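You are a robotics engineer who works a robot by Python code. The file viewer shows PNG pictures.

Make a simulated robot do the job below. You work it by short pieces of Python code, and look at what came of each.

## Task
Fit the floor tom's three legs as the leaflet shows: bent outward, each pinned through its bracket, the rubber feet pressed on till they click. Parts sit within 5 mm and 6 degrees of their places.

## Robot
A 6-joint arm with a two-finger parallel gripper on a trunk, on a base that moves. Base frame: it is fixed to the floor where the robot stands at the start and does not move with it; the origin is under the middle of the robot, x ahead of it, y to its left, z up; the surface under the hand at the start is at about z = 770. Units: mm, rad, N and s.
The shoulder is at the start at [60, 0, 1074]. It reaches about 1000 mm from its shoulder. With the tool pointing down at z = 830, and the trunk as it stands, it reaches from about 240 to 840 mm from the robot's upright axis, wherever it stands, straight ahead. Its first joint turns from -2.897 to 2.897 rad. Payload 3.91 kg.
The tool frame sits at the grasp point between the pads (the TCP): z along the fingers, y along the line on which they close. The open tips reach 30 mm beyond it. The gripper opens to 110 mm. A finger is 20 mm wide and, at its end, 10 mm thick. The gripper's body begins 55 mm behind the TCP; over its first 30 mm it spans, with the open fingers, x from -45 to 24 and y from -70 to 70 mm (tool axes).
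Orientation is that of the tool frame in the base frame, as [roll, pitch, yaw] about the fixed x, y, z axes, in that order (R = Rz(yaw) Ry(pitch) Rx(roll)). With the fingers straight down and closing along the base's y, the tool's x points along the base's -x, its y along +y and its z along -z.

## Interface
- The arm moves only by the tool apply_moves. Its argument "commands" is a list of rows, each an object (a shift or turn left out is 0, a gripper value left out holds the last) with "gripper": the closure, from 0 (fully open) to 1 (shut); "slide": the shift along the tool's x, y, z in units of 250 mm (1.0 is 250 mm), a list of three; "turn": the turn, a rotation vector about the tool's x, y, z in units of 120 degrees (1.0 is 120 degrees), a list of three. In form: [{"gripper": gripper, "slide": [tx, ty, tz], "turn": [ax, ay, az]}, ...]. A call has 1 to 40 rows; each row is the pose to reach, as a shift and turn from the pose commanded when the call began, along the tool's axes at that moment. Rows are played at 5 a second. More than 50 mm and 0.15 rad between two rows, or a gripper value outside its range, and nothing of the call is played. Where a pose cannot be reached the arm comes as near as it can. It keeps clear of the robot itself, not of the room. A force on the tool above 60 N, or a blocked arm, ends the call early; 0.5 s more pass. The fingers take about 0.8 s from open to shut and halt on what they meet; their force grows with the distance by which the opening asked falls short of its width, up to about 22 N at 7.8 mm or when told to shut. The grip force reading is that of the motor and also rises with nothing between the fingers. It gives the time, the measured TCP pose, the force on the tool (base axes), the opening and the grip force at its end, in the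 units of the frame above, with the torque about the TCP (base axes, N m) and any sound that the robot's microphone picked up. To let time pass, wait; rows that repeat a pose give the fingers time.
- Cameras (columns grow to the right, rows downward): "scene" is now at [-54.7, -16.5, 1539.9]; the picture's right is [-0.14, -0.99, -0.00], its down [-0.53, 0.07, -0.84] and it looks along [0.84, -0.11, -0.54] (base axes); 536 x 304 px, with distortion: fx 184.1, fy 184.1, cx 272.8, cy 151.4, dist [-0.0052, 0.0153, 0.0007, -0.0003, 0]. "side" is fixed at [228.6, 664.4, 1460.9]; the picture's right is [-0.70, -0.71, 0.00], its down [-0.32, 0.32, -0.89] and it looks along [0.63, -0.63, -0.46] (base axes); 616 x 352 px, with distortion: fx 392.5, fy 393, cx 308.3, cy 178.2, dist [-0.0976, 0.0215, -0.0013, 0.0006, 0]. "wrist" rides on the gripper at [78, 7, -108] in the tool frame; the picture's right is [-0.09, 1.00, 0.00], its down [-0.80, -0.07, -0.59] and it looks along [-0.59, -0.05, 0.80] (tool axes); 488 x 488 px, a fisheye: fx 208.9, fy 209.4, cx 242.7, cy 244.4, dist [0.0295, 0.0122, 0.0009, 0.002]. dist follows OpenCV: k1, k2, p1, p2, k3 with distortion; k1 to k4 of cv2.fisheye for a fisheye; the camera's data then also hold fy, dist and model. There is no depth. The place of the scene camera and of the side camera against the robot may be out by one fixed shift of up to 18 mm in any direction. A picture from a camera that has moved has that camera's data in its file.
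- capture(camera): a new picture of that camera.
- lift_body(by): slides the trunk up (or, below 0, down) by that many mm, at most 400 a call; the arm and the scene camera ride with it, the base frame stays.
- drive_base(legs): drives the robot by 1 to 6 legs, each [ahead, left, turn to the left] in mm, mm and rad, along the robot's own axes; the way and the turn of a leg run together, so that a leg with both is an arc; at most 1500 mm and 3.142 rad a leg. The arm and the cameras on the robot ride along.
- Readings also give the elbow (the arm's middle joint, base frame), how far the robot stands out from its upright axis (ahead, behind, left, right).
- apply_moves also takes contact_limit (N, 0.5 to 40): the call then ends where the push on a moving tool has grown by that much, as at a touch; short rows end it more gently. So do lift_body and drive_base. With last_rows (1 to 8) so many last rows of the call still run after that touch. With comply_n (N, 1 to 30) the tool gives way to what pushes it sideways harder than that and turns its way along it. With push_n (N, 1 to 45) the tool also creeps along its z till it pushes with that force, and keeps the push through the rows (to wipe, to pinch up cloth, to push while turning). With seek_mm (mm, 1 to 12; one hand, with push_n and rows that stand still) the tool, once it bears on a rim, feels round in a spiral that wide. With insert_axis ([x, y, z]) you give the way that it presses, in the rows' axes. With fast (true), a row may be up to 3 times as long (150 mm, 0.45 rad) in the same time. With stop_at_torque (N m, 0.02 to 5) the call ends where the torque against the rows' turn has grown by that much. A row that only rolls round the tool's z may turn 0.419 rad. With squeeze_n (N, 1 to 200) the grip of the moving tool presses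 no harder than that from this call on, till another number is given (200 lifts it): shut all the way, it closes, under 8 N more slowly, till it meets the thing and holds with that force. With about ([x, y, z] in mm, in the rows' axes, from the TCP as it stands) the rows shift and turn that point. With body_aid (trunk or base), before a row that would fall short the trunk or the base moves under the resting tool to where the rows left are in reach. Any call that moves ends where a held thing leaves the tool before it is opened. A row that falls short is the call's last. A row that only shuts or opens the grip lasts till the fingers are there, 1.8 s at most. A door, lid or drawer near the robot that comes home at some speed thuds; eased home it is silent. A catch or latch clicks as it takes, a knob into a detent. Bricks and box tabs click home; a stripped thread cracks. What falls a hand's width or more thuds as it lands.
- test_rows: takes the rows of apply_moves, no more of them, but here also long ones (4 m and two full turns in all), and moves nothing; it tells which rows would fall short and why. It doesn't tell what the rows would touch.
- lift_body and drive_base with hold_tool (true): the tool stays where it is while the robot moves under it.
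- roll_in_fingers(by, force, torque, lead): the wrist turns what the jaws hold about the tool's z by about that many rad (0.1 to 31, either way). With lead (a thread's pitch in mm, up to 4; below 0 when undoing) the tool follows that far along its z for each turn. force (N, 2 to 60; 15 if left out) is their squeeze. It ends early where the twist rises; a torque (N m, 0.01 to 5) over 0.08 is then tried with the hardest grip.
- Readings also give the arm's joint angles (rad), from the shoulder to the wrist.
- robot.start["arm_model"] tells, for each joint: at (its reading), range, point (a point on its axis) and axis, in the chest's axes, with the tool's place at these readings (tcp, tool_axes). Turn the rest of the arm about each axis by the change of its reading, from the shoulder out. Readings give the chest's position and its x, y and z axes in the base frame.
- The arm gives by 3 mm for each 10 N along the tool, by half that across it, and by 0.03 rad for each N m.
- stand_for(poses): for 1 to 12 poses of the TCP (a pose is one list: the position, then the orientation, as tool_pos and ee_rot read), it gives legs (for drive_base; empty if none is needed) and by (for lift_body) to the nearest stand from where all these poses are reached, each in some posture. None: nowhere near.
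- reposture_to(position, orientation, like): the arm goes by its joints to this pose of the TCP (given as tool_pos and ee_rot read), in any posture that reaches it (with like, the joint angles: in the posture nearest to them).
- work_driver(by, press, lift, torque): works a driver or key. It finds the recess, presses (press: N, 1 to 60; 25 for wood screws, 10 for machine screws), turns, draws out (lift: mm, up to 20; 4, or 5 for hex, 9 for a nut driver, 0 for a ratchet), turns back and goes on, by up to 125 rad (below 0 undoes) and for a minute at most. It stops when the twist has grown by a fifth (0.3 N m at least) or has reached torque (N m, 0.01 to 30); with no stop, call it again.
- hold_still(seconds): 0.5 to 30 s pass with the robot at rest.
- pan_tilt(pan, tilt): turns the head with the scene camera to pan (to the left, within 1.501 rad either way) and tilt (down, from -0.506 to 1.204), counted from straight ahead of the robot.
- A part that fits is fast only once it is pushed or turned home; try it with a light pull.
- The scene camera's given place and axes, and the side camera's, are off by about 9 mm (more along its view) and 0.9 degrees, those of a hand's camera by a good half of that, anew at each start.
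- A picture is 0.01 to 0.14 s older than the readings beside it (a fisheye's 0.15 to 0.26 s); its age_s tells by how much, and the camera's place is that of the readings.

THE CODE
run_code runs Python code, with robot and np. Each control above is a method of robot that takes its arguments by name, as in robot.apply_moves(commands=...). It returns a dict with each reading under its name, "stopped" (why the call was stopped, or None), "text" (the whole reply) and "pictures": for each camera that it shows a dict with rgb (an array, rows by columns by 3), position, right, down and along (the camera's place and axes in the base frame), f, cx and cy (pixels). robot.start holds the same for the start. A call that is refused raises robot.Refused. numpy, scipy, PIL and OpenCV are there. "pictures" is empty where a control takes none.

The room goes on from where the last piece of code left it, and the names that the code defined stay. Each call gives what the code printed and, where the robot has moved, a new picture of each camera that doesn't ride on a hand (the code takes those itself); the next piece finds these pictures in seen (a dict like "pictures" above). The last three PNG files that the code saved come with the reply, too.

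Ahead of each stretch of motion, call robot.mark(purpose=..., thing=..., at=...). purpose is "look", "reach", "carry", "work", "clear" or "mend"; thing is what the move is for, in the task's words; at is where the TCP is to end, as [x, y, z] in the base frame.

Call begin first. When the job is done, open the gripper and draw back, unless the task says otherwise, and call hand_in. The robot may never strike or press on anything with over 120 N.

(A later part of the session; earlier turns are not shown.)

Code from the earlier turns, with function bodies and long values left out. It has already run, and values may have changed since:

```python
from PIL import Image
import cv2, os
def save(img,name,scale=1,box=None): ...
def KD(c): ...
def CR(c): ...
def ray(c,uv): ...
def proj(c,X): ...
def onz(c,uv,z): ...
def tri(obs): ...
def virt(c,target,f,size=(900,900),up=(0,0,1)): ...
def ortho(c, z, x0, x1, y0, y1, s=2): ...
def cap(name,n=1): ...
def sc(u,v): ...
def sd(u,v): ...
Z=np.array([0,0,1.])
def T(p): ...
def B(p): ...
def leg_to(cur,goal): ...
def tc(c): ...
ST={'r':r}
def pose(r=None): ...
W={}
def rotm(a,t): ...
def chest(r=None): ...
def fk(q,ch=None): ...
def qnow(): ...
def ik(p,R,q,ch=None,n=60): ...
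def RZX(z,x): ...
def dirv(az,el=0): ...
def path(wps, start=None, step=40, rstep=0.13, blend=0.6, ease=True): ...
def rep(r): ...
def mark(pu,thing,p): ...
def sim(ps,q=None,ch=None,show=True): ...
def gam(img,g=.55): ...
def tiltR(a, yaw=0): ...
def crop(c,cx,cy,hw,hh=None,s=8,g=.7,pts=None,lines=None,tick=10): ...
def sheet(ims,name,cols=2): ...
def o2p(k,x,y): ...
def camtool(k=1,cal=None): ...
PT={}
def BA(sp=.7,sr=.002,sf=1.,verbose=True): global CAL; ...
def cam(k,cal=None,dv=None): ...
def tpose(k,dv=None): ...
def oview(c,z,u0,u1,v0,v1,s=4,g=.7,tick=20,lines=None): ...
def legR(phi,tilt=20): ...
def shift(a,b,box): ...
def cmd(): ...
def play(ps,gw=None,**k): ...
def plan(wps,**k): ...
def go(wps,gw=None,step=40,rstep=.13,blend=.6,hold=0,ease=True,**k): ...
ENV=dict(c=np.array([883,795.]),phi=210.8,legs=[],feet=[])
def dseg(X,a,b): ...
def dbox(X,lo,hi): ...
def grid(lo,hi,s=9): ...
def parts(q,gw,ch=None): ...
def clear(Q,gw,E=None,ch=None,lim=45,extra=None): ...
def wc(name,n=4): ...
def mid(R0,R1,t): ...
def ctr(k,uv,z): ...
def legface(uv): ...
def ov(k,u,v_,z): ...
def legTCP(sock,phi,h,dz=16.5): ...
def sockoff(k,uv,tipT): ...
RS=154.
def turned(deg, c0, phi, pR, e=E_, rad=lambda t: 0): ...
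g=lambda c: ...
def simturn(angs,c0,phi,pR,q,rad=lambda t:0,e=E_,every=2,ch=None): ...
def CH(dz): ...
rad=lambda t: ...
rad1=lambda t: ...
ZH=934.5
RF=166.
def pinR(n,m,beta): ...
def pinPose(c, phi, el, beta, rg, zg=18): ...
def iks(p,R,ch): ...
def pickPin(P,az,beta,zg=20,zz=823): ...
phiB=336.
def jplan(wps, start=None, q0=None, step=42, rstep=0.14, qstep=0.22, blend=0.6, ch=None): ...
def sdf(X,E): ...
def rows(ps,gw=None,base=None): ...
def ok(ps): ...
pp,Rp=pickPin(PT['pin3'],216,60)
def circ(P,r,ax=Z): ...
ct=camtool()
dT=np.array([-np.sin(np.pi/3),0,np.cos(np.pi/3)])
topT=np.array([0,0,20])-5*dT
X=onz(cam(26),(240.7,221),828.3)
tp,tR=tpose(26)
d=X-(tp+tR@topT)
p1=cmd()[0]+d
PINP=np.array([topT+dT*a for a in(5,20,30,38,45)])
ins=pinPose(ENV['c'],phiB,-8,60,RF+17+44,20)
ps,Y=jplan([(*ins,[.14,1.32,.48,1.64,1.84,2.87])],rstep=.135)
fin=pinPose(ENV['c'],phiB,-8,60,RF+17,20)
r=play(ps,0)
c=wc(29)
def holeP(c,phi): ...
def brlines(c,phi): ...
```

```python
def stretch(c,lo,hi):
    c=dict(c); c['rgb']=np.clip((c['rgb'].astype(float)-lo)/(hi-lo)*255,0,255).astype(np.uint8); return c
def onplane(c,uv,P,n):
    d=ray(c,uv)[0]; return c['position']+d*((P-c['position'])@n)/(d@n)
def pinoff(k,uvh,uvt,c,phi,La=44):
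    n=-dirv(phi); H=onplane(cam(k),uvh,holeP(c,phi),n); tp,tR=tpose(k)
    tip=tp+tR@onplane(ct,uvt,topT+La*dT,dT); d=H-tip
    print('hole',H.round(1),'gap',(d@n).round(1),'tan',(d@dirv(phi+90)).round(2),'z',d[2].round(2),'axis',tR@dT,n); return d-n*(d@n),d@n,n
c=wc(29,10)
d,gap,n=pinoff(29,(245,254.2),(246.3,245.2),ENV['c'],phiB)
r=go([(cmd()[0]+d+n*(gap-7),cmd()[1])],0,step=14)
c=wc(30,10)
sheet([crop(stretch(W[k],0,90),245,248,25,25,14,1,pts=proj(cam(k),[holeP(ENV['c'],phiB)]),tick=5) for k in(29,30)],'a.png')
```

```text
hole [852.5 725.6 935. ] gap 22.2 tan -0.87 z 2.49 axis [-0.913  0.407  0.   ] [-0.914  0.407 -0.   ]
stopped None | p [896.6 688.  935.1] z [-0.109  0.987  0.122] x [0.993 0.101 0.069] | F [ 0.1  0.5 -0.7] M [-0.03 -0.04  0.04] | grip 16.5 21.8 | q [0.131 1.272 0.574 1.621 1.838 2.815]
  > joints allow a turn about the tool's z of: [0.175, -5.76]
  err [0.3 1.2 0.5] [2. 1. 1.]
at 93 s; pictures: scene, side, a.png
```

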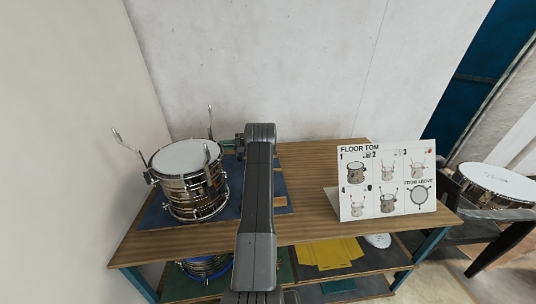

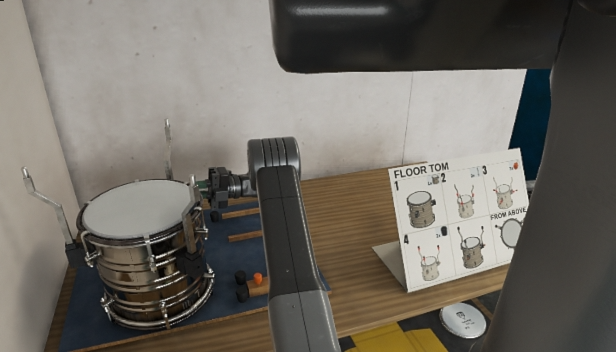

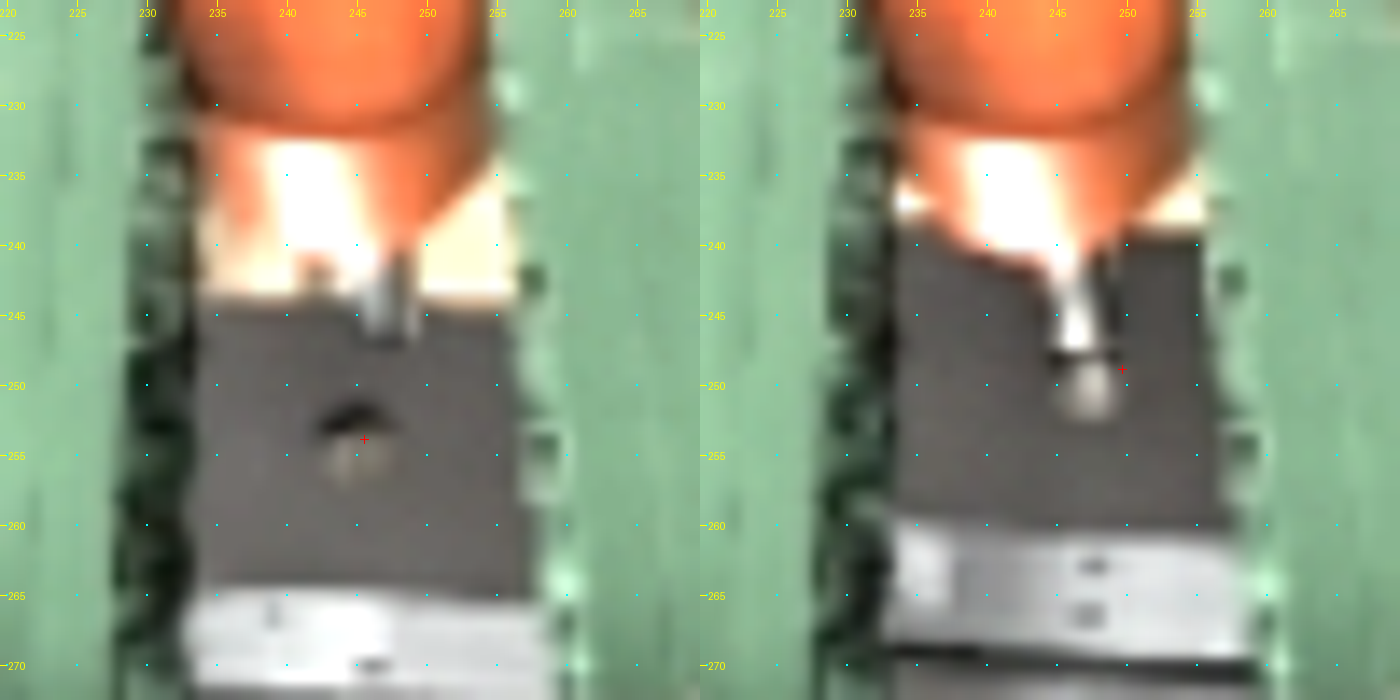

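```python
d,gap,n=pinoff(30,(247,249.6),(246.5,245.5),ENV['c'],phiB)
p,R=cmd(); p1=p+d+2*n
mark('work','pin',p1+28*n)
ps=[(p1+n*a,R) for a in np.linspace(0,30,11)]
r=play(ps,0,contact_limit=6); print('advance',(pose()[0]-W[30]['tp'])@n)
c=wc(31,6)
sheet([crop(stretch(W[k],0,120),245,240,35,35,10,1,tick=5) for k in(30,31)],'a.png')
```

```text
hole [852.3 725.2 937. ] gap 6.4 tan -1.59 z -0.26 axis [-0.914  0.406  0.001] [-0.914  0.407 -0.   ]
stopped None | p [866.8 699.1 932. ] z [-0.105  0.988  0.116] x [0.993 0.098 0.07 ] | F [ 2.2  1.9 -0.9] M [-0.04 -0.01 -0.09] | grip 16.5 21.4 | q [0.119 1.203 0.728 1.602 1.826 2.726]
  > joints allow a turn about the tool's z of: [0.175, -5.585]
  err [ 0.4  0.7 -2.3] [-4. -1. -3.]
advance 31.7550026886109
at 95 s; pictures: scene, side, a.png
```

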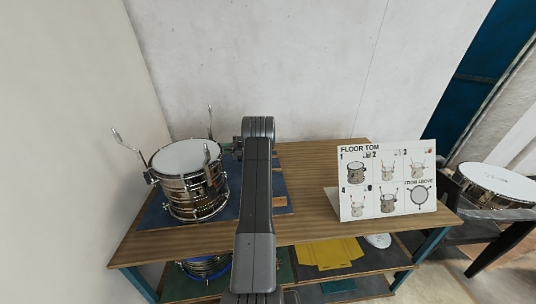

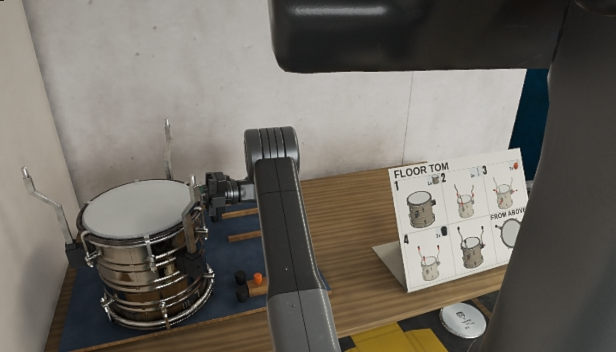

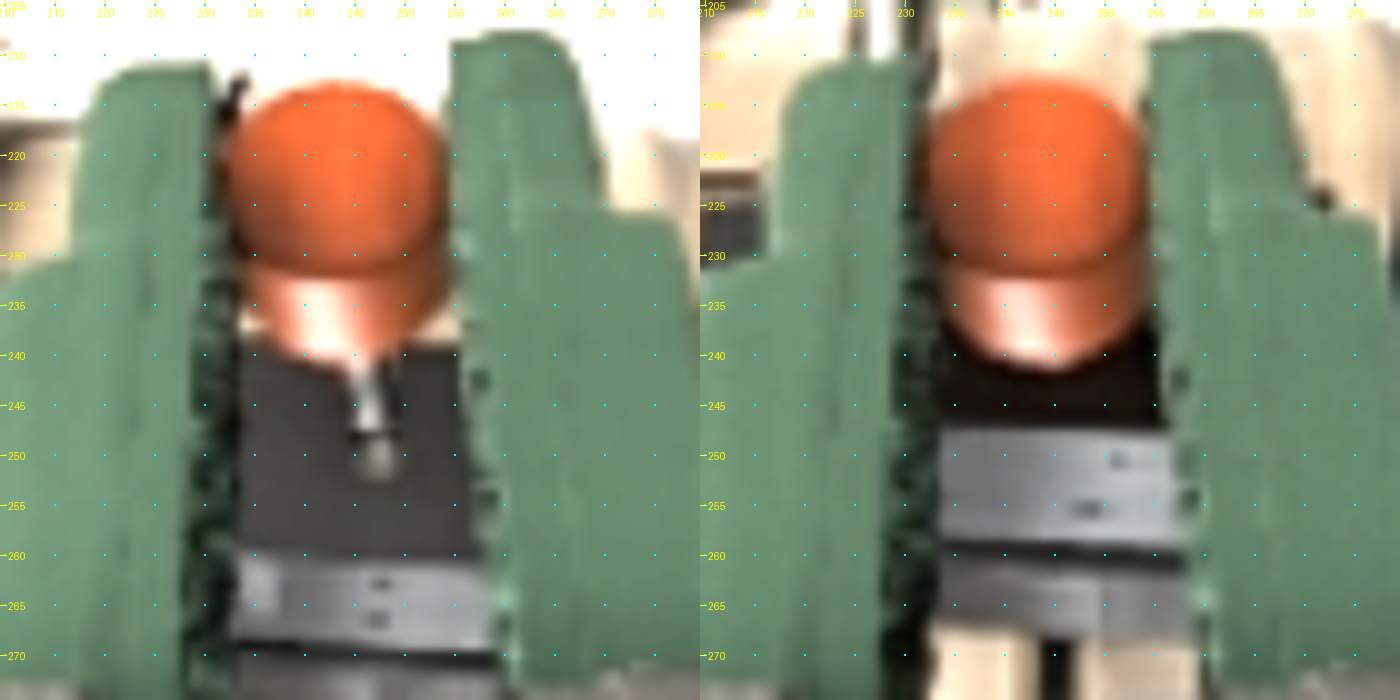

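```python
p,R=cmd(); S31=tc(cap('side',4))
ps=[(p+n*a,R) for a in(1.5,3,4.5,6)]
r=play(ps,0,contact_limit=7); print('advance',(pose()[0]-W[31]['tp'])@n,(fk(qnow(),CH(-128))[0]-fk(W[31]['q'],CH(-128))[0])@n)
c=wc(32,6); S32=tc(cap('side',4)); print(shift(g(S31),g(S32),(85,180,200,320)))
sheet([crop(stretch(W[k],0,120),245,240,35,35,10,1,tick=5) for k in(31,32)],'a.png')
```

```text
stopped stopped in row 3: the force on the tool changed by as much as was asked; the commanded pose now lies on the row's line, as far along as the tool got | p [866.8 699.3 931.8] z [-0.108  0.987  0.121] x [0.993 0.101 0.068] | F [ 2.4 -1.7 -1.7] M [-0.04 -0.08 -0.03] | grip 16.5 21.7 | q [0.119 1.206 0.726 1.604 1.829 2.73 ]
  > joints allow a turn about the tool's z of: [0.175, -5.585]
  > stopped in row 3: the force on the tool changed by as much as was asked; the commanded pose now lies on the row's line, as far along as the tool got
  err [ 5.8 -1.5 -2.5] [1. 2. 1.]
advance 0.08713638828687142 0.012890432820045705
(array([-0.009,  0.008], dtype=float32), 0.999)
at 96 s; pictures: scene, side, a.png
```

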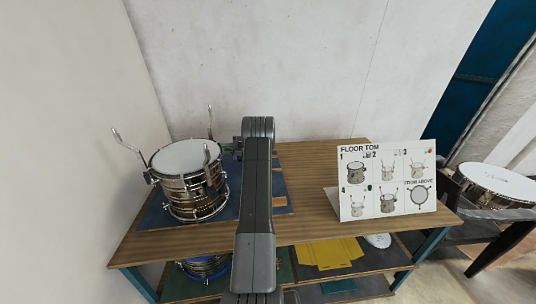

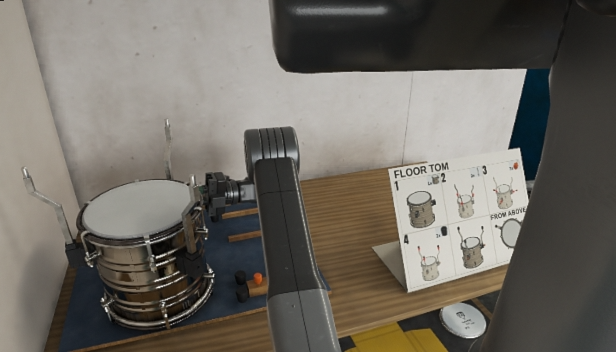

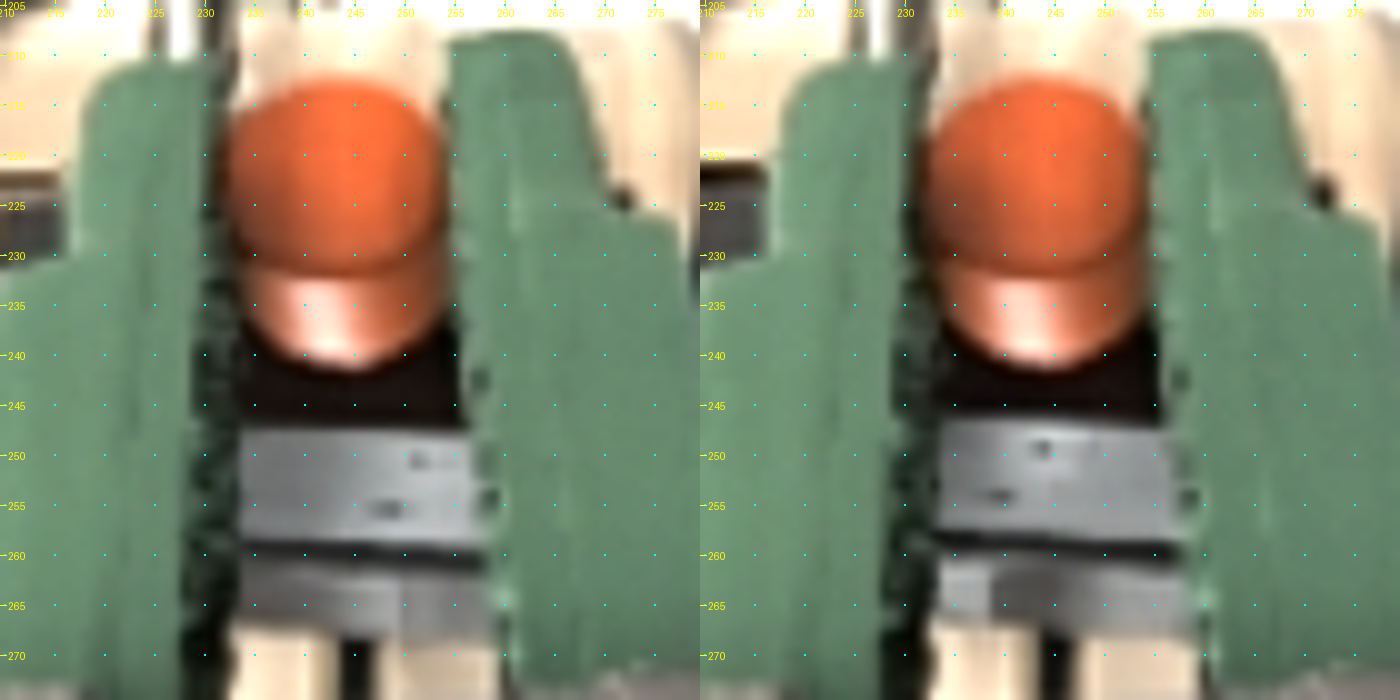

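```python
ST['cmd']=(p+n*.8,R); p,R=cmd()
ps=[(p-n*a,R) for a in(1.2,2.4,3.6)]
r=play(ps,0,contact_limit=5); print('advance',(pose()[0]-W[31]['tp'])@n,(fk(qnow(),CH(-128))[0]-fk(W[31]['q'],CH(-128))[0])@n,'Fn',T(r['wrist_force'])@n)
c=wc(33,6)
sheet([crop(stretch(W[k],0,120),245,240,35,35,10,1,tick=5) for k in(32,33)],'a.png')
```

```text
stopped None | p [868.8 699.1 932.4] z [-0.104  0.987  0.122] x [0.993 0.097 0.066] | F [ 1.1  3.8 -1.4] M [-0.04 -0.04 -0.13] | grip 16.5 21.7 | q [0.12  1.21  0.717 1.606 1.829 2.733]
  > joints allow a turn about the tool's z of: [0.175, -5.76]
  err [-0.2  1.9 -1.9] [ 1.  4. -3.]
advance -1.7773312594743533 -2.22901041869675 Fn 0.5926529711416149
at 98 s; pictures: scene, side, a.png
```

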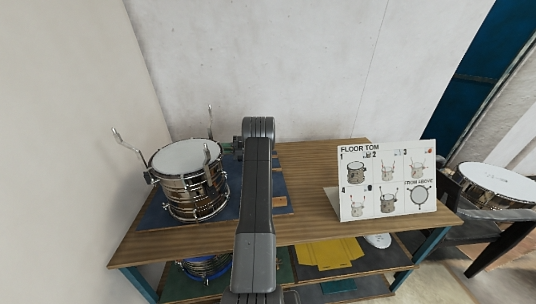

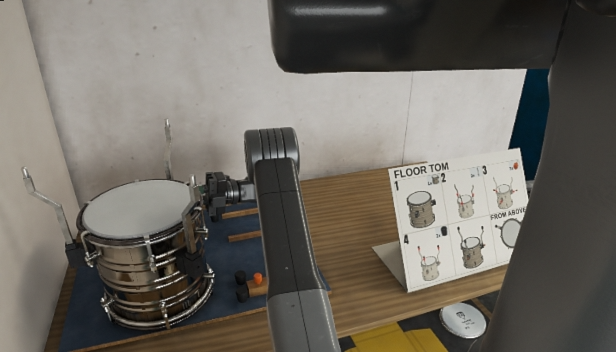

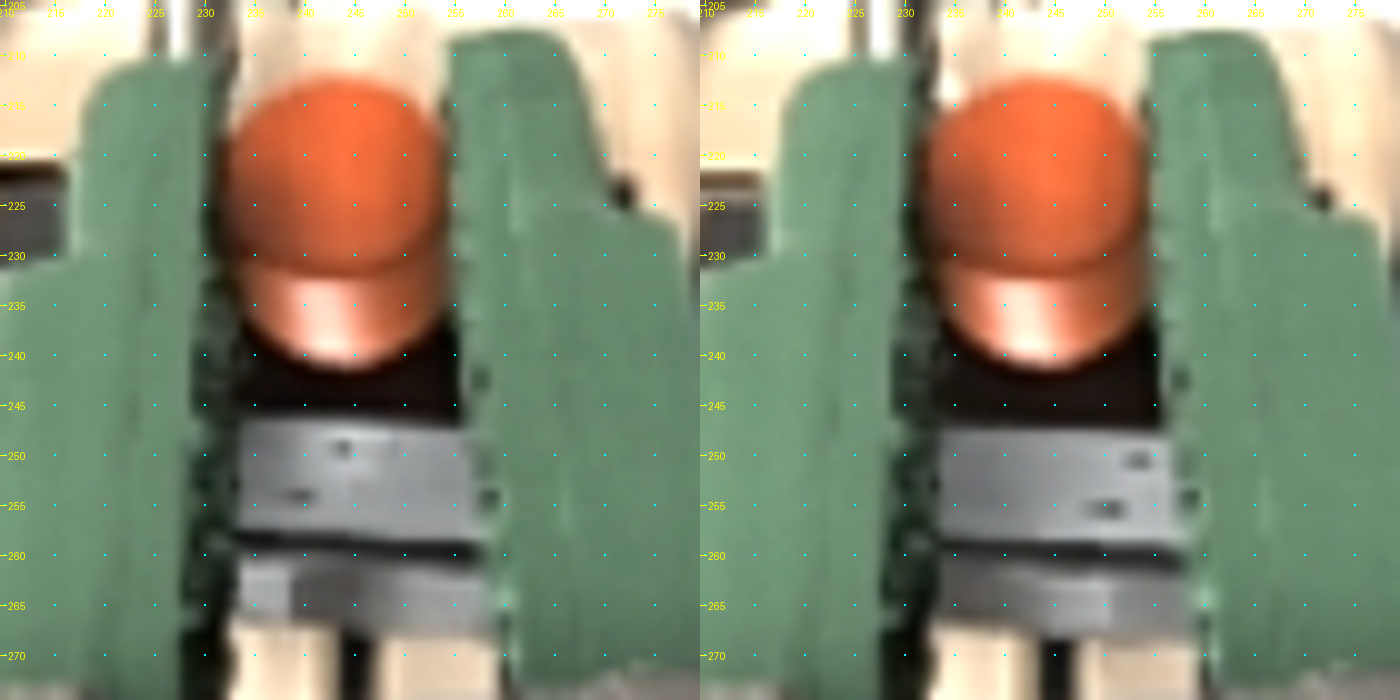

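```python
p,R=cmd(); p=p+.6*dirv(phiB+90)
ps=[(p+n*a,R) for a in(1.5,3,4,5,6,7,8)]
r=play(ps,0,contact_limit=12); print('advance',(pose()[0]-W[31]['tp'])@n,(fk(qnow(),CH(-128))[0]-fk(W[31]['q'],CH(-128))[0])@n,'Fn',T(r['wrist_force'])@n)
c=wc(34,6); S34=tc(cap('side',4)); print(shift(g(S31),g(S34),(85,180,200,320)))
sheet([crop(stretch(W[k],0,120),245,240,35,35,10,1,tick=5) for k in(32,34)],'a.png')
```

```text
stopped stopped in row 7: the force on the tool changed by as much as was asked; the commanded pose now lies on the row's line, as far along as the tool got | p [867.4 699.  932.8] z [-0.1    0.988  0.116] x [0.994 0.093 0.066] | F [ 4.6  0.6 -3.8] M [-0.09 -0.01 -0.05] | grip 16.5 21.7 | q [0.119 1.201 0.735 1.602 1.822 2.726]
  > joints allow a turn about the tool's z of: [0.175, -5.585]
  > stopped in row 7: the force on the tool changed by as much as was asked; the commanded pose now lies on the row's line, as far along as the tool got
  err [ 5.4 -2.  -1.5] [-5.  3. -8.]
advance -0.5528458138451202 0.7443294991657903 Fn -3.922139764492852
(array([0.028, 0.082], dtype=float32), 0.995)
at 100 s; pictures: scene, side, a.png
```

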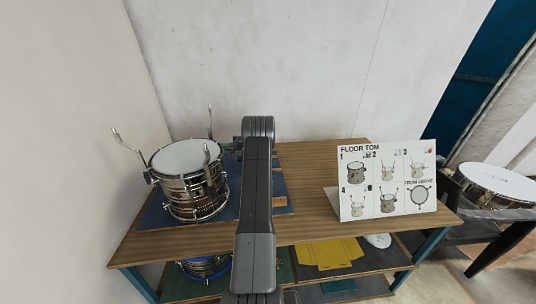

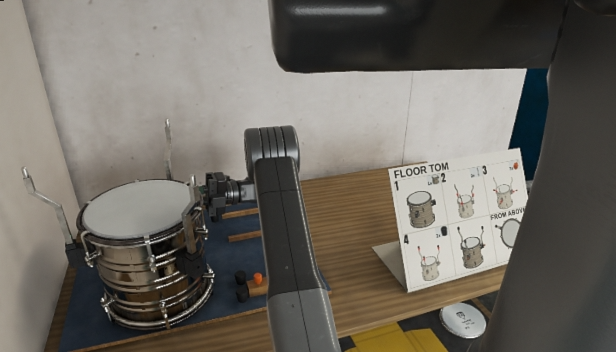

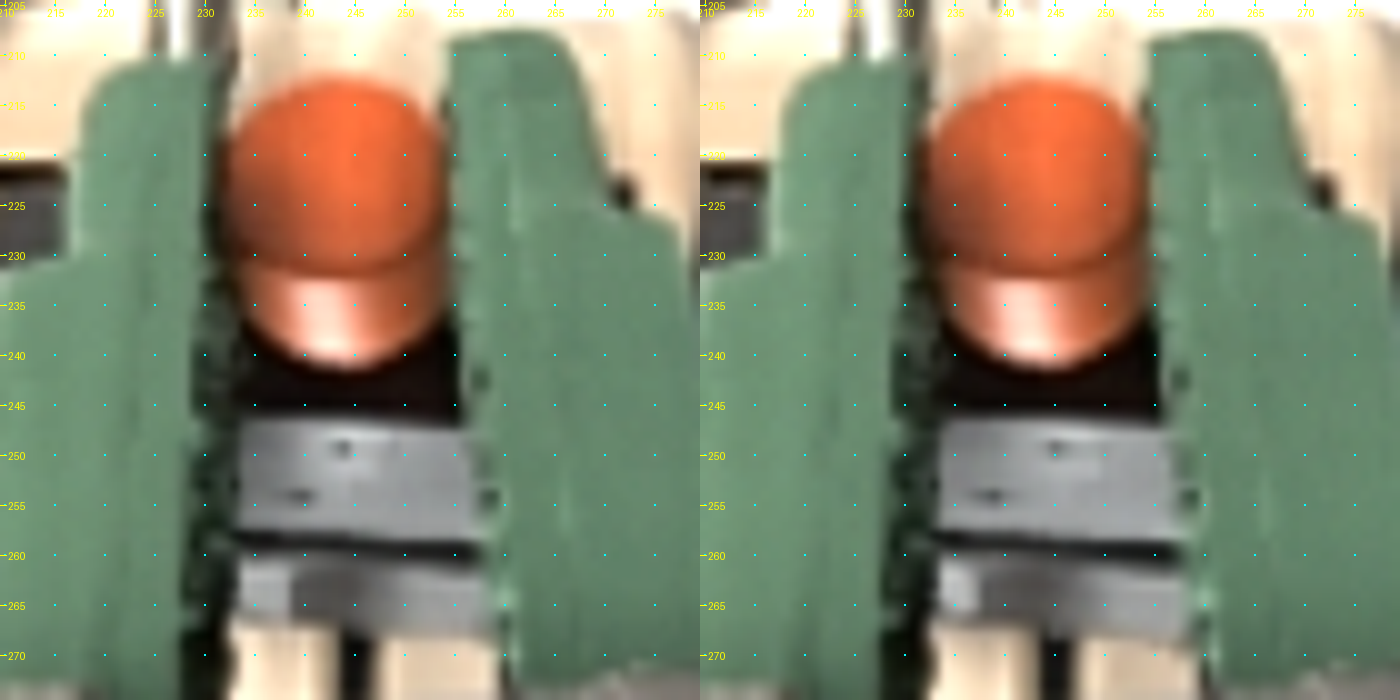

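```python
ST['cmd']=(p+n*4.2+[0,0,-1],R)
phiC=216.
def legG(c,phi,tilt,z,zg=20):
    R=legR(phi,tilt); return np.r_[c[:2],z]+RS*dirv(phi)-zg*R[:,2],R
print('leg grip',iks(*legG(ENV['c'],phiC,45,1012),chest()))
for az in(200,216,250,290,330):
    P_=pickPin(PT['pin2'],az,60)
    for q in iks(*P_,chest()): print('pick',az,q.round(2),end=''); clear(q,40,lim=25)
for el in(20,45,70,90,120,150,180):
    P_=pinPose(ENV['c'],phiC,el,60,RF+17+44,20);P2=pinPose(ENV['c'],phiC,el,60,RF+17,20)
    for q in iks(*P_,chest()):
        if q[4]>0: print('ins',el,q.round(2),end=''); clear([q,ik(*P2,q)[0]],40,lim=30)
q=[q for q in iks(*legG(ENV['c'],phiC,45,1012),chest()) if q[4]>0][0]
_=simturn(np.arange(0,106,5),np.r_[ENV['c'],0],phiC,legG(ENV['c'],phiC,45,1012),q,e=110,every=3)
```

```text
leg grip [array([-0.884,  0.273,  1.879, -0.785,  1.326,  2.157]), array([-0.636,  0.24 ,  1.643,  2.331, -1.353, -1.342])]
pick 200 [0.62 0.68 2.07 1.92 0.86 0.43]  clear: fing-pins 2@0, fing-pin2 11@0, fing-pin1 19@0
pick 216 [0.62 0.7  1.92 1.56 0.97 0.6 ]  clear: fing-pins 2@0, fing-pin2 11@0, fing-pin1 20@0
pick 250 [0.55 0.81 1.62 1.07 1.31 0.72]  clear: fing-pins 3@0, fing-pin2 11@0, body-pins 15@0
pick 290 [0.39 0.95 1.31 0.7  1.71 0.61]  clear: fing-pins 2@0, fing-pin2 11@0, body-pins 15@0
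pick 330 [0.17 1.05 1.13 0.32 1.96 0.3 ]  clear: fing-pins 2@0, fing-pin2 11@0, fing-pin1 19@0
ins 20 [-0.93  0.43  2.58 -1.78  1.24  1.62]  clear: fing-brC 7@1, fing-legC 12@1
ins 45 [-0.72  0.1   2.53 -1.7   0.72  1.37]  clear: fing-brC 7@1, fing-legC 16@1, body-legC 29@1
ins 70 [-0.59 -0.05  2.41 -0.93  0.35  0.68]  clear: fing-brC 9@1, fing-legC 21@1, body-legC 24@1
ins 90 [-0.38 -0.05  2.16  0.25  0.53 -0.44]  clear: fing-brC 10@1, body-legC 24@1, wrist-legC 26@1, fing-legC 26@1
ins 120 [ 0.07  0.16  1.96  0.84  1.07 -1.01]  clear: fing-brC 8@1, fing-legC 19@1, body-legC 23@1
ins 150 [ 0.27  0.45  1.87  1.04  1.48 -1.08]  clear: fing-brC 7@1, fing-legC 14@1
ins 180 [ 0.34  0.74  1.83  1.19  1.81 -1.04]  clear: fing-brC 7@1, fing-legC 8@1
0 [701. 794.] [ 568.  714. 1026.] [-0.88  0.27  1.88 -0.79  1.33  2.16] 0.0  clear: fing-legC -7@0, fing-drum 8@0, body-legC 14@0, body-drum 24@0, body-lug 29@0, fing-lug 33@0, fing-brC 40@0
15 [721. 773.] [ 613.  662. 1026.] [-0.66  0.2   1.98 -0.96  1.    1.91] 0.0  clear: fing-legC -7@0, fing-drum 8@0, body-legC 14@0, body-drum 24@0, body-lug 29@0, fing-lug 33@0, fing-brC 40@0
30 [745. 758.] [ 670.  623. 1026.] [-0.41  0.21  1.98 -1.06  0.64  1.61] 0.0  clear: fing-legC -6@0, fing-drum 8@0, body-legC 14@0, body-drum 24@0, body-lug 29@0, fing-lug 33@0, fing-brC 40@0
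45 [773. 750.] [ 735.  600. 1026.] [-0.23  0.3   1.86 -0.87  0.35  1.11] 0.0  clear: fing-legC -6@0, fing-drum 8@0, body-legC 14@0, body-drum 24@0, body-lug 29@0, fing-lug 33@0, fing-brC 40@0
60 [801. 749.] [ 804.  594. 1026.] [-0.15  0.42  1.57 -0.08  0.37  0.11] 0.0  clear: fing-legC -6@0, fing-drum 8@0, body-legC 14@0, body-drum 24@0, body-lug 29@0, fing-lug 33@0, fing-brC 40@0
75 [829. 755.] [ 871.  607. 1026.] [-0.07  0.57  1.25  0.38  0.59 -0.54] 0.0  clear: fing-legC -6@0, fing-drum 8@0, body-legC 14@0, body-drum 24@0, body-lug 29@0, fing-lug 33@0, fing-brC 40@0
90 [855. 769.] [ 934.  636. 1026.] [-0.05  0.74  0.94  0.55  0.84 -0.82] 0.0  clear: fing-legC -7@0, fing-drum 8@0, body-legC 14@0, body-drum 24@0, body-lug 29@0, fing-lug 33@0, fing-brC 40@0
105 [875. 789.] [ 986.  681. 1026.] [-0.07  0.93  0.59  0.62  1.11 -0.96] 0.0  clear: fing-legC -6@0, fing-drum 8@0, body-legC 14@0, body-drum 24@0, body-lug 29@0, fing-lug 33@0, fing-brC 40@0
at 100 s; pictures: none, as the robot has not moved
```

```python
p,R=cmd()
pp,Rp=pickPin(PT['pin2'],216,60); qp=[.62,.7,1.92,1.56,.97,.6]
ps,Y=jplan([(p-50*R[:,2],R),(pp-25*Rp[:,2]+35*Z,Rp,qp)],rstep=.135); clear(Y,40); 
assert ok(ps)
mark('clear','pin',p-50*R[:,2]); r=play([cmd()],40)
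c=wc(35)
mark('reach','pin',pp); r=play(ps,40)
c=wc(36,8)
vv=virt(cam(36),holeP(ENV['c'],phiB),2600,(600,600))
sheet([crop(W[36],245,225,40,40,8,pts=proj(cam(36),[PT[n] for n in('pin2','pin1')])),Image.fromarray(gam(vv['rgb']))],'a.png'); print(proj(cam(36),PT['pin2']))
```

```text
clear: fing-brB 11@0, fing-legB 16@0, fing-pin2 32@15
17 rows: every row is in reach
stopped None | p [866.8 700.  932.8] z [-0.107  0.986  0.124] x [0.993 0.1   0.066] | F [ 1.2 -0.1 -0.6] M [-0.01 -0.05 -0.01] | grip 40.6 0.1 | q [0.117 1.206 0.728 1.607 1.833 2.73 ]
  > mean force: [0.08, 0.04, -0.33]
  > joints allow a turn about the tool's z of: [0.175, -5.585]
  err [ 1.4  0.5 -0.5] [ 3.  4. -0.]
stopped None | p [597. 487. 881.] z [ 0.7    0.511 -0.498] x [0.405 0.29  0.867] | F [-0.5 -0.5  0.8] M [ 0.   -0.03 -0.01] | grip 40.6 0.1 | q [0.653 0.546 1.936 1.436 0.998 0.78 ]
  > joints allow a turn about the tool's z of: [2.094, -3.665]
  err [1.3 2.1 0.5] [4. 1. 0.]
[[246.431 229.058]]
at 106 s; pictures: scene, side, a.png
```

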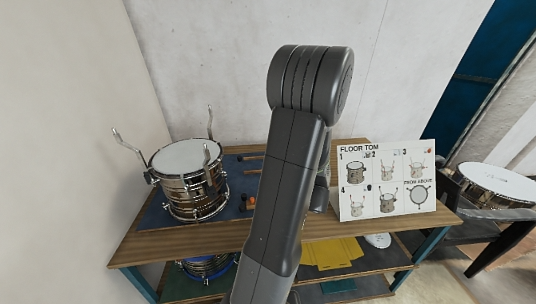

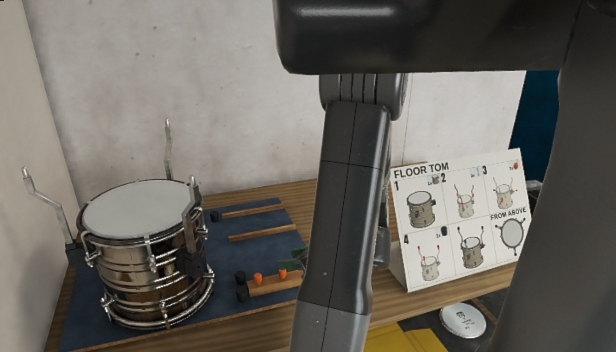

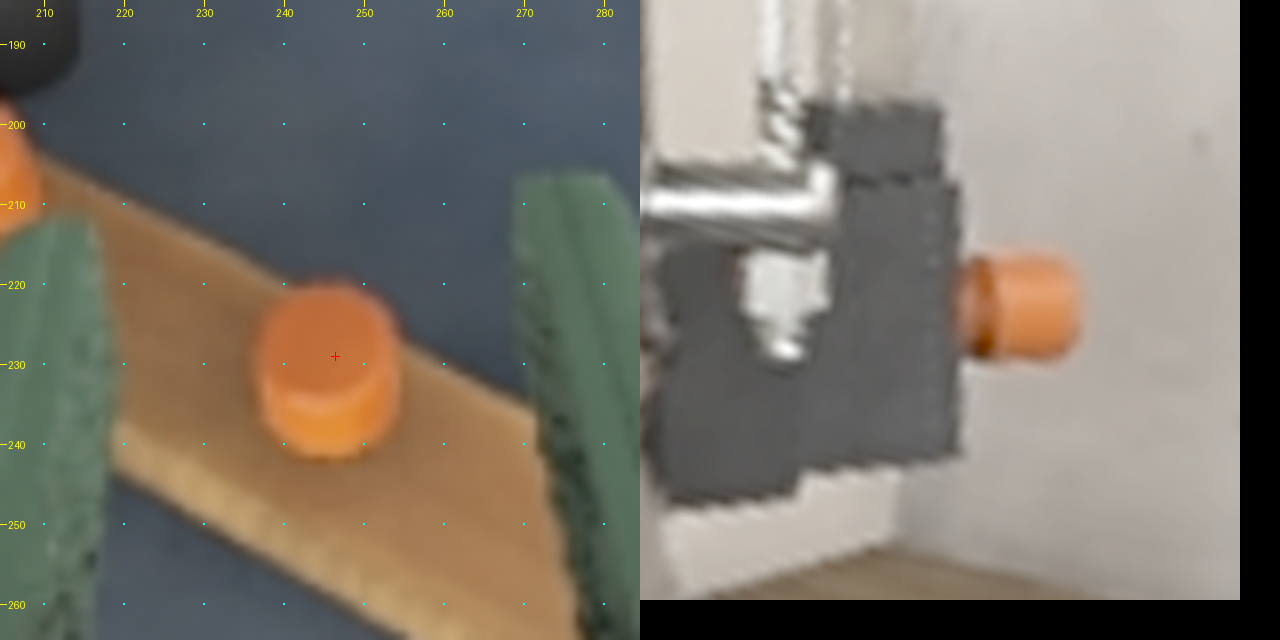

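```python
def orange(c,cx,cy,hw=30):
    im=c['rgb'].astype(float); m=((im[...,0]-im[...,2])/(im.sum(2)+1)>.5)&((im[...,0])/(im[...,1]+1)>2.0)
    n_,lab,st,ce=cv2.connectedComponentsWithStats(m.astype(np.uint8)); i=1+np.argmin([np.hypot(*(ce[j]-(cx,cy))) if st[j,4]>40 else 1e9 for j in range(1,n_)]); return ce[i],st[i]
r=go([(pp+[.3,.6,.5],Rp)],40,step=22)
c=wc(37); print(orange(W[26],243,225),orange(W[27],243,225),orange(W[37],243,225))
sheet([crop(W[37],245,225,30,30,9,lines=[proj(ct,circ(topT,8.7,dT))])],'a.png')
```

```text
stopped None | p [615.3 496.8 833.9] z [ 0.7    0.511 -0.498] x [0.405 0.29  0.867] | F [ 0.   0.2 -0.4] M [0.   0.   0.02] | grip 40.6 0.1 | q [0.614 0.703 1.918 1.562 0.967 0.613]
  > joints allow a turn about the tool's z of: [2.269, -3.491]
  err [ 1.8 -1.5  0.4] [4. 1. 0.]
(array([240.353, 221.065]), array([233, 214,  16,  15, 153], dtype=int32)) (array([239.782, 221.195]), array([234, 216,  16,  13,  87], dtype=int32)) (array([242.703, 221.838]), array([234, 217,  15,  13,  74], dtype=int32))
at 107 s; pictures: scene, side, a.png
```

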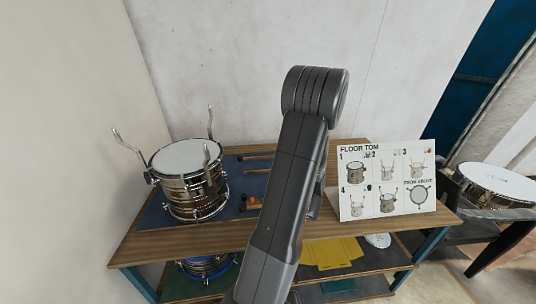

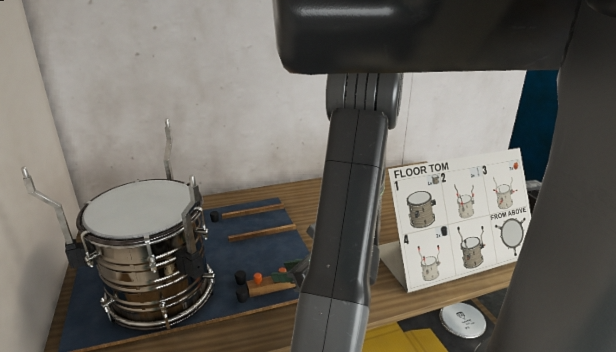

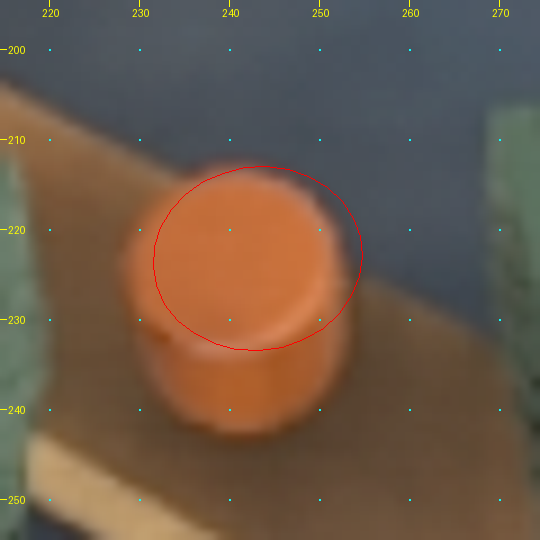

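```python
d=onz(cam(37),(240.3,223.4),828.3)-onz(cam(37),(243.2,222.6),828.3); print(d)
p1=cmd()[0]+d
r=play([(p1,Rp),(p1,Rp)],[40,0])
assert 15<r['grip_width']<20
fin=pinPose(ENV['c'],phiC,150,60,RF+17,20); ins=pinPose(ENV['c'],phiC,150,60,RF+17+44,20)
mark('carry','pin',fin[0])
r=go([(p1+40*Z,Rp)],0,step=14)
c=wc(38,6); ENV['pins']=['pin1']
sheet([crop(W[k],245,235,30,30,10,pts=proj(ct,[topT+dT*a for a in(0,45)]),tick=5) for k in(28,38)],'a.png')
ps,Y=jplan([(*ins,[.27,.45,1.87,1.04,1.48,-1.08])],rstep=.135); clear(Y,17,extra=(PINP,3)); print(Y[-1],np.array([p for p,R in ps]).round()[::3]); ok(ps+path([fin],start=ins))
```

```text
[-1.678  1.511  0.   ]
stopped None | p [615.8 500.1 833.3] z [ 0.7    0.507 -0.503] x [0.407 0.296 0.864] | F [0.7 0.9 0.1] M [-0.    0.01  0.  ] | grip 16.5 22.0 | q [0.609 0.698 1.925 1.566 0.958 0.606]
  > joints allow a turn about the tool's z of: [2.269, -3.491]
  err [ 4.   0.4 -0.2] [-3.  2. -2.]
stopped None | p [613.3 499.  874.1] z [ 0.701  0.506 -0.503] x [0.406 0.297 0.864] | F [-0.7  0.2 -0.6] M [ 0.    0.02 -0.04] | grip 16.5 21.9 | q [0.595 0.571 1.923 1.485 0.956 0.764]
  > joints allow a turn about the tool's z of: [2.094, -3.665]
  err [ 1.5 -0.8  0.6] [-4.  1. -1.]
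  clear: held-pins 15@0, held-pin1 17@5, held-brC 17@17, held-legC 30@19, fing-pin1 33@2, fing-brC 34@15, held-table 40@0, fing-legC 43@16, fing-pins 44@0
[ 0.267  0.451  1.865  1.038  1.48  -1.074] [[611. 504. 875.]
 [605. 532. 887.]
 [595. 561. 899.]
 [580. 586. 910.]
 [562. 609. 921.]
 [542. 627. 932.]
 [521. 640. 942.]]
23 rows: every row is in reach
at 110 s; pictures: scene, side, a.png
```

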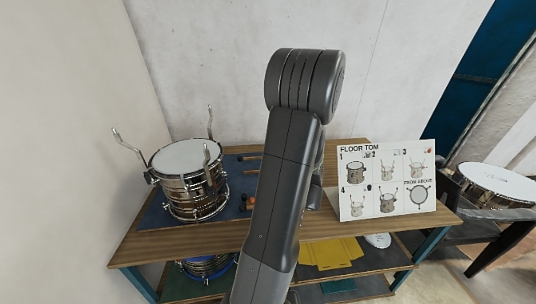

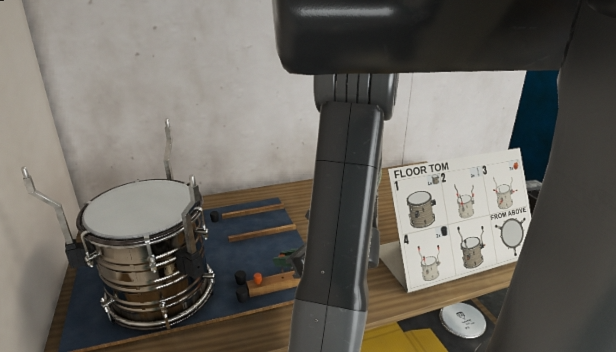

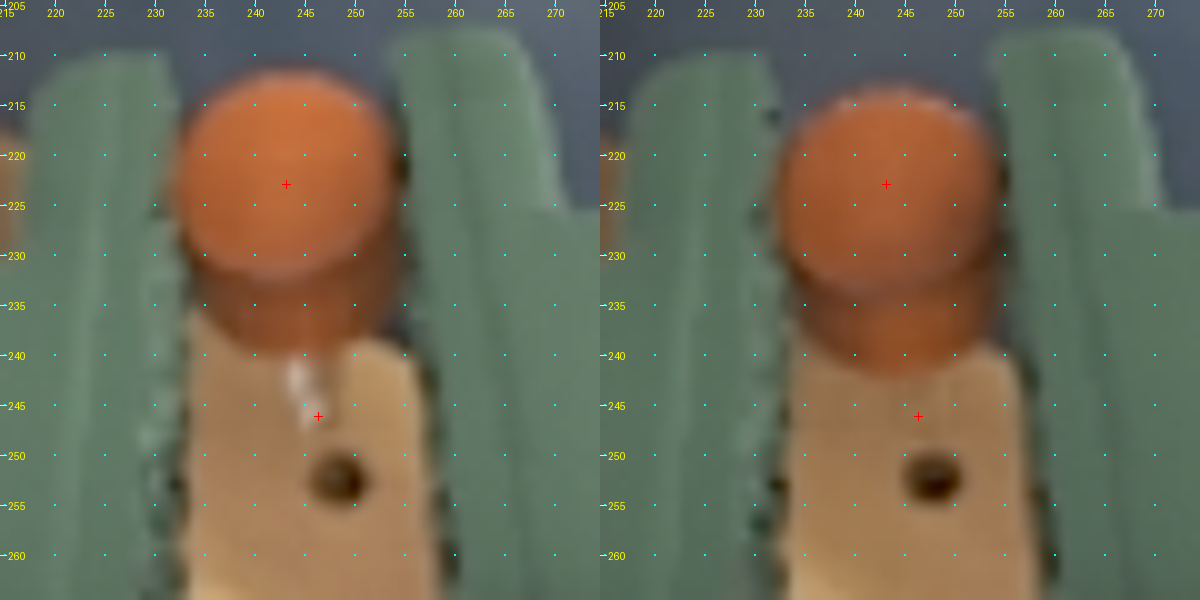

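```python
r=play(ps,0)
c=wc(39,10); save(c['rgb'],'w.png',2)
sheet([crop(stretch(W[k],0,110),245,248,25,25,14,1,pts=proj(cam(k),[holeP(ENV['c'],ph)]),tick=5) for k,ph in((29,phiB),(39,phiC))],'a.png')
```

```text
stopped None | p [519.6 641.4 943.5] z [-0.042  0.902 -0.431] x [-0.954 -0.164 -0.251] | F [-1.1  0.2 -0.6] M [0.   0.   0.04] | grip 16.5 22.1 | q [ 0.265  0.452  1.859  1.038  1.487 -1.07 ]
  > joints allow a turn about the tool's z of: [4.014, -1.92]
  err [ 1.5 -0.7  0.3] [ 3. -1.  6.]
at 114 s; pictures: scene, side, w.png, a.png
```

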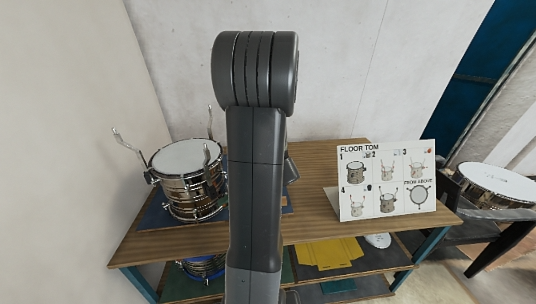

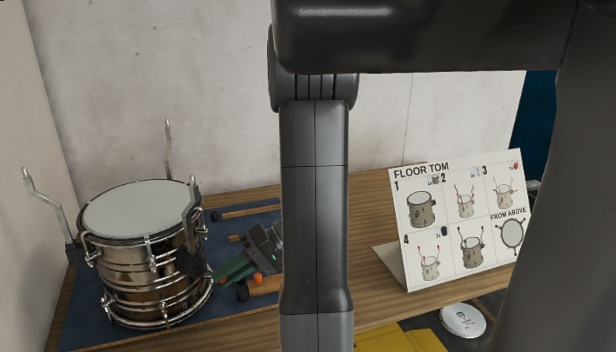

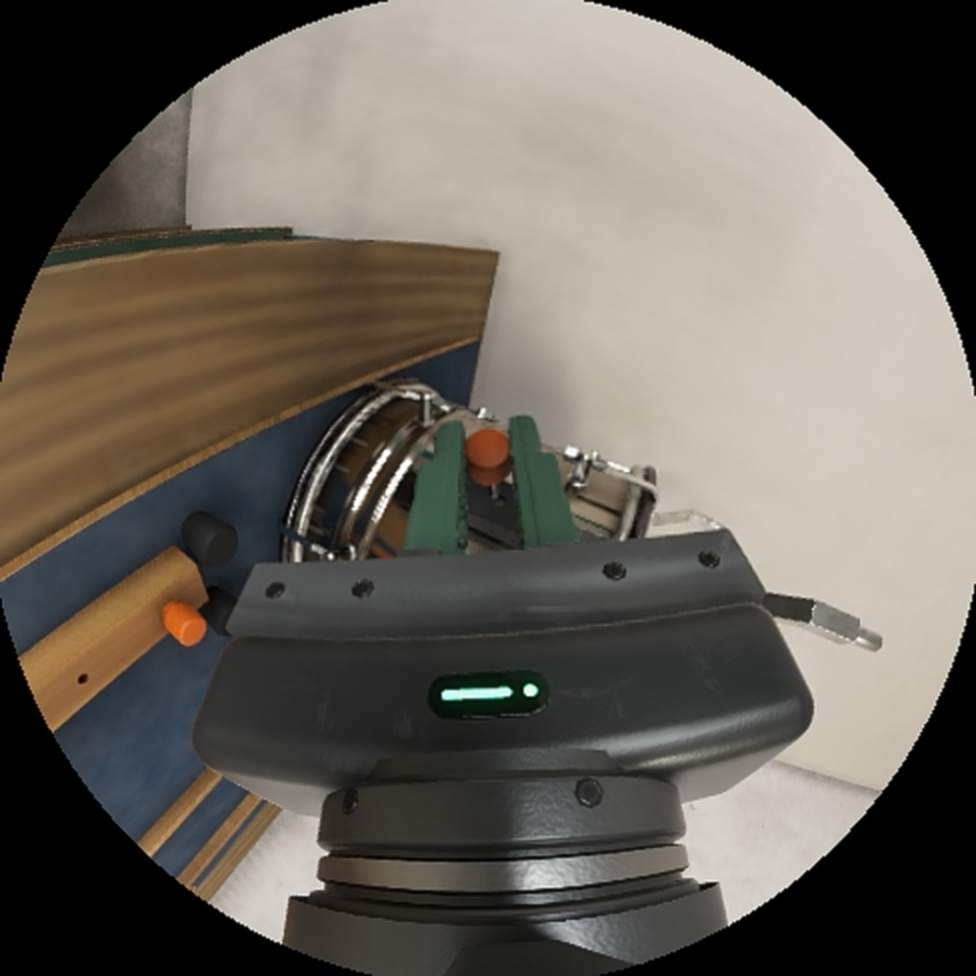

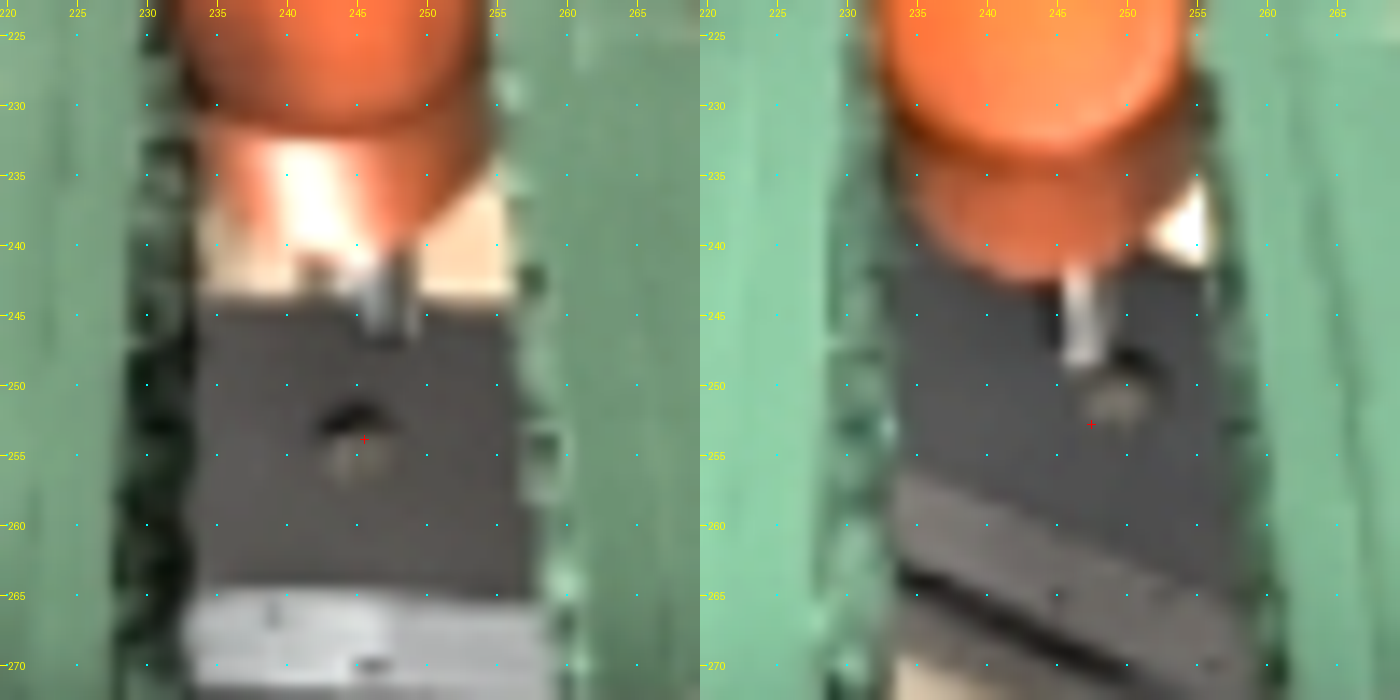

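```python
d,gap,n=pinoff(39,(249.6,250.2),(246.4,247.3),ENV['c'],phiC)
r=go([(cmd()[0]+d+n*(gap-8),cmd()[1])],0,step=14)
c=wc(40,10)
u36=proj(cam(36),holeP(ENV['c'],phiC))[0];u25=proj(cam(25),holeP(ENV['c'],phiC))[0]
sheet([crop(stretch(W[40],0,110),245,248,25,25,14,1,pts=proj(cam(40),[holeP(ENV['c'],phiC)]),tick=5),crop(stretch(W[25],0,110),*u25,25,25,14,1,pts=[u25],tick=5)],'a.png')
```

```text
hole [564.6 698.8 935.2] gap 21.2 tan -5.93 z -0.37 axis [0.805 0.593 0.002] [ 0.809  0.588 -0.   ]
stopped None | p [527.7 653.2 944.7] z [-0.042  0.902 -0.429] x [-0.955 -0.162 -0.247] | F [-0.1 -0.2 -0.1] M [ 0.01 -0.03  0.02] | grip 16.5 21.9 | q [ 0.229  0.456  1.848  1.061  1.468 -1.049]
  > joints allow a turn about the tool's z of: [4.014, -1.92]
  err [ 2.4 -1.4  1.9] [4. 3. 5.]
at 115 s; pictures: scene, side, a.png
```

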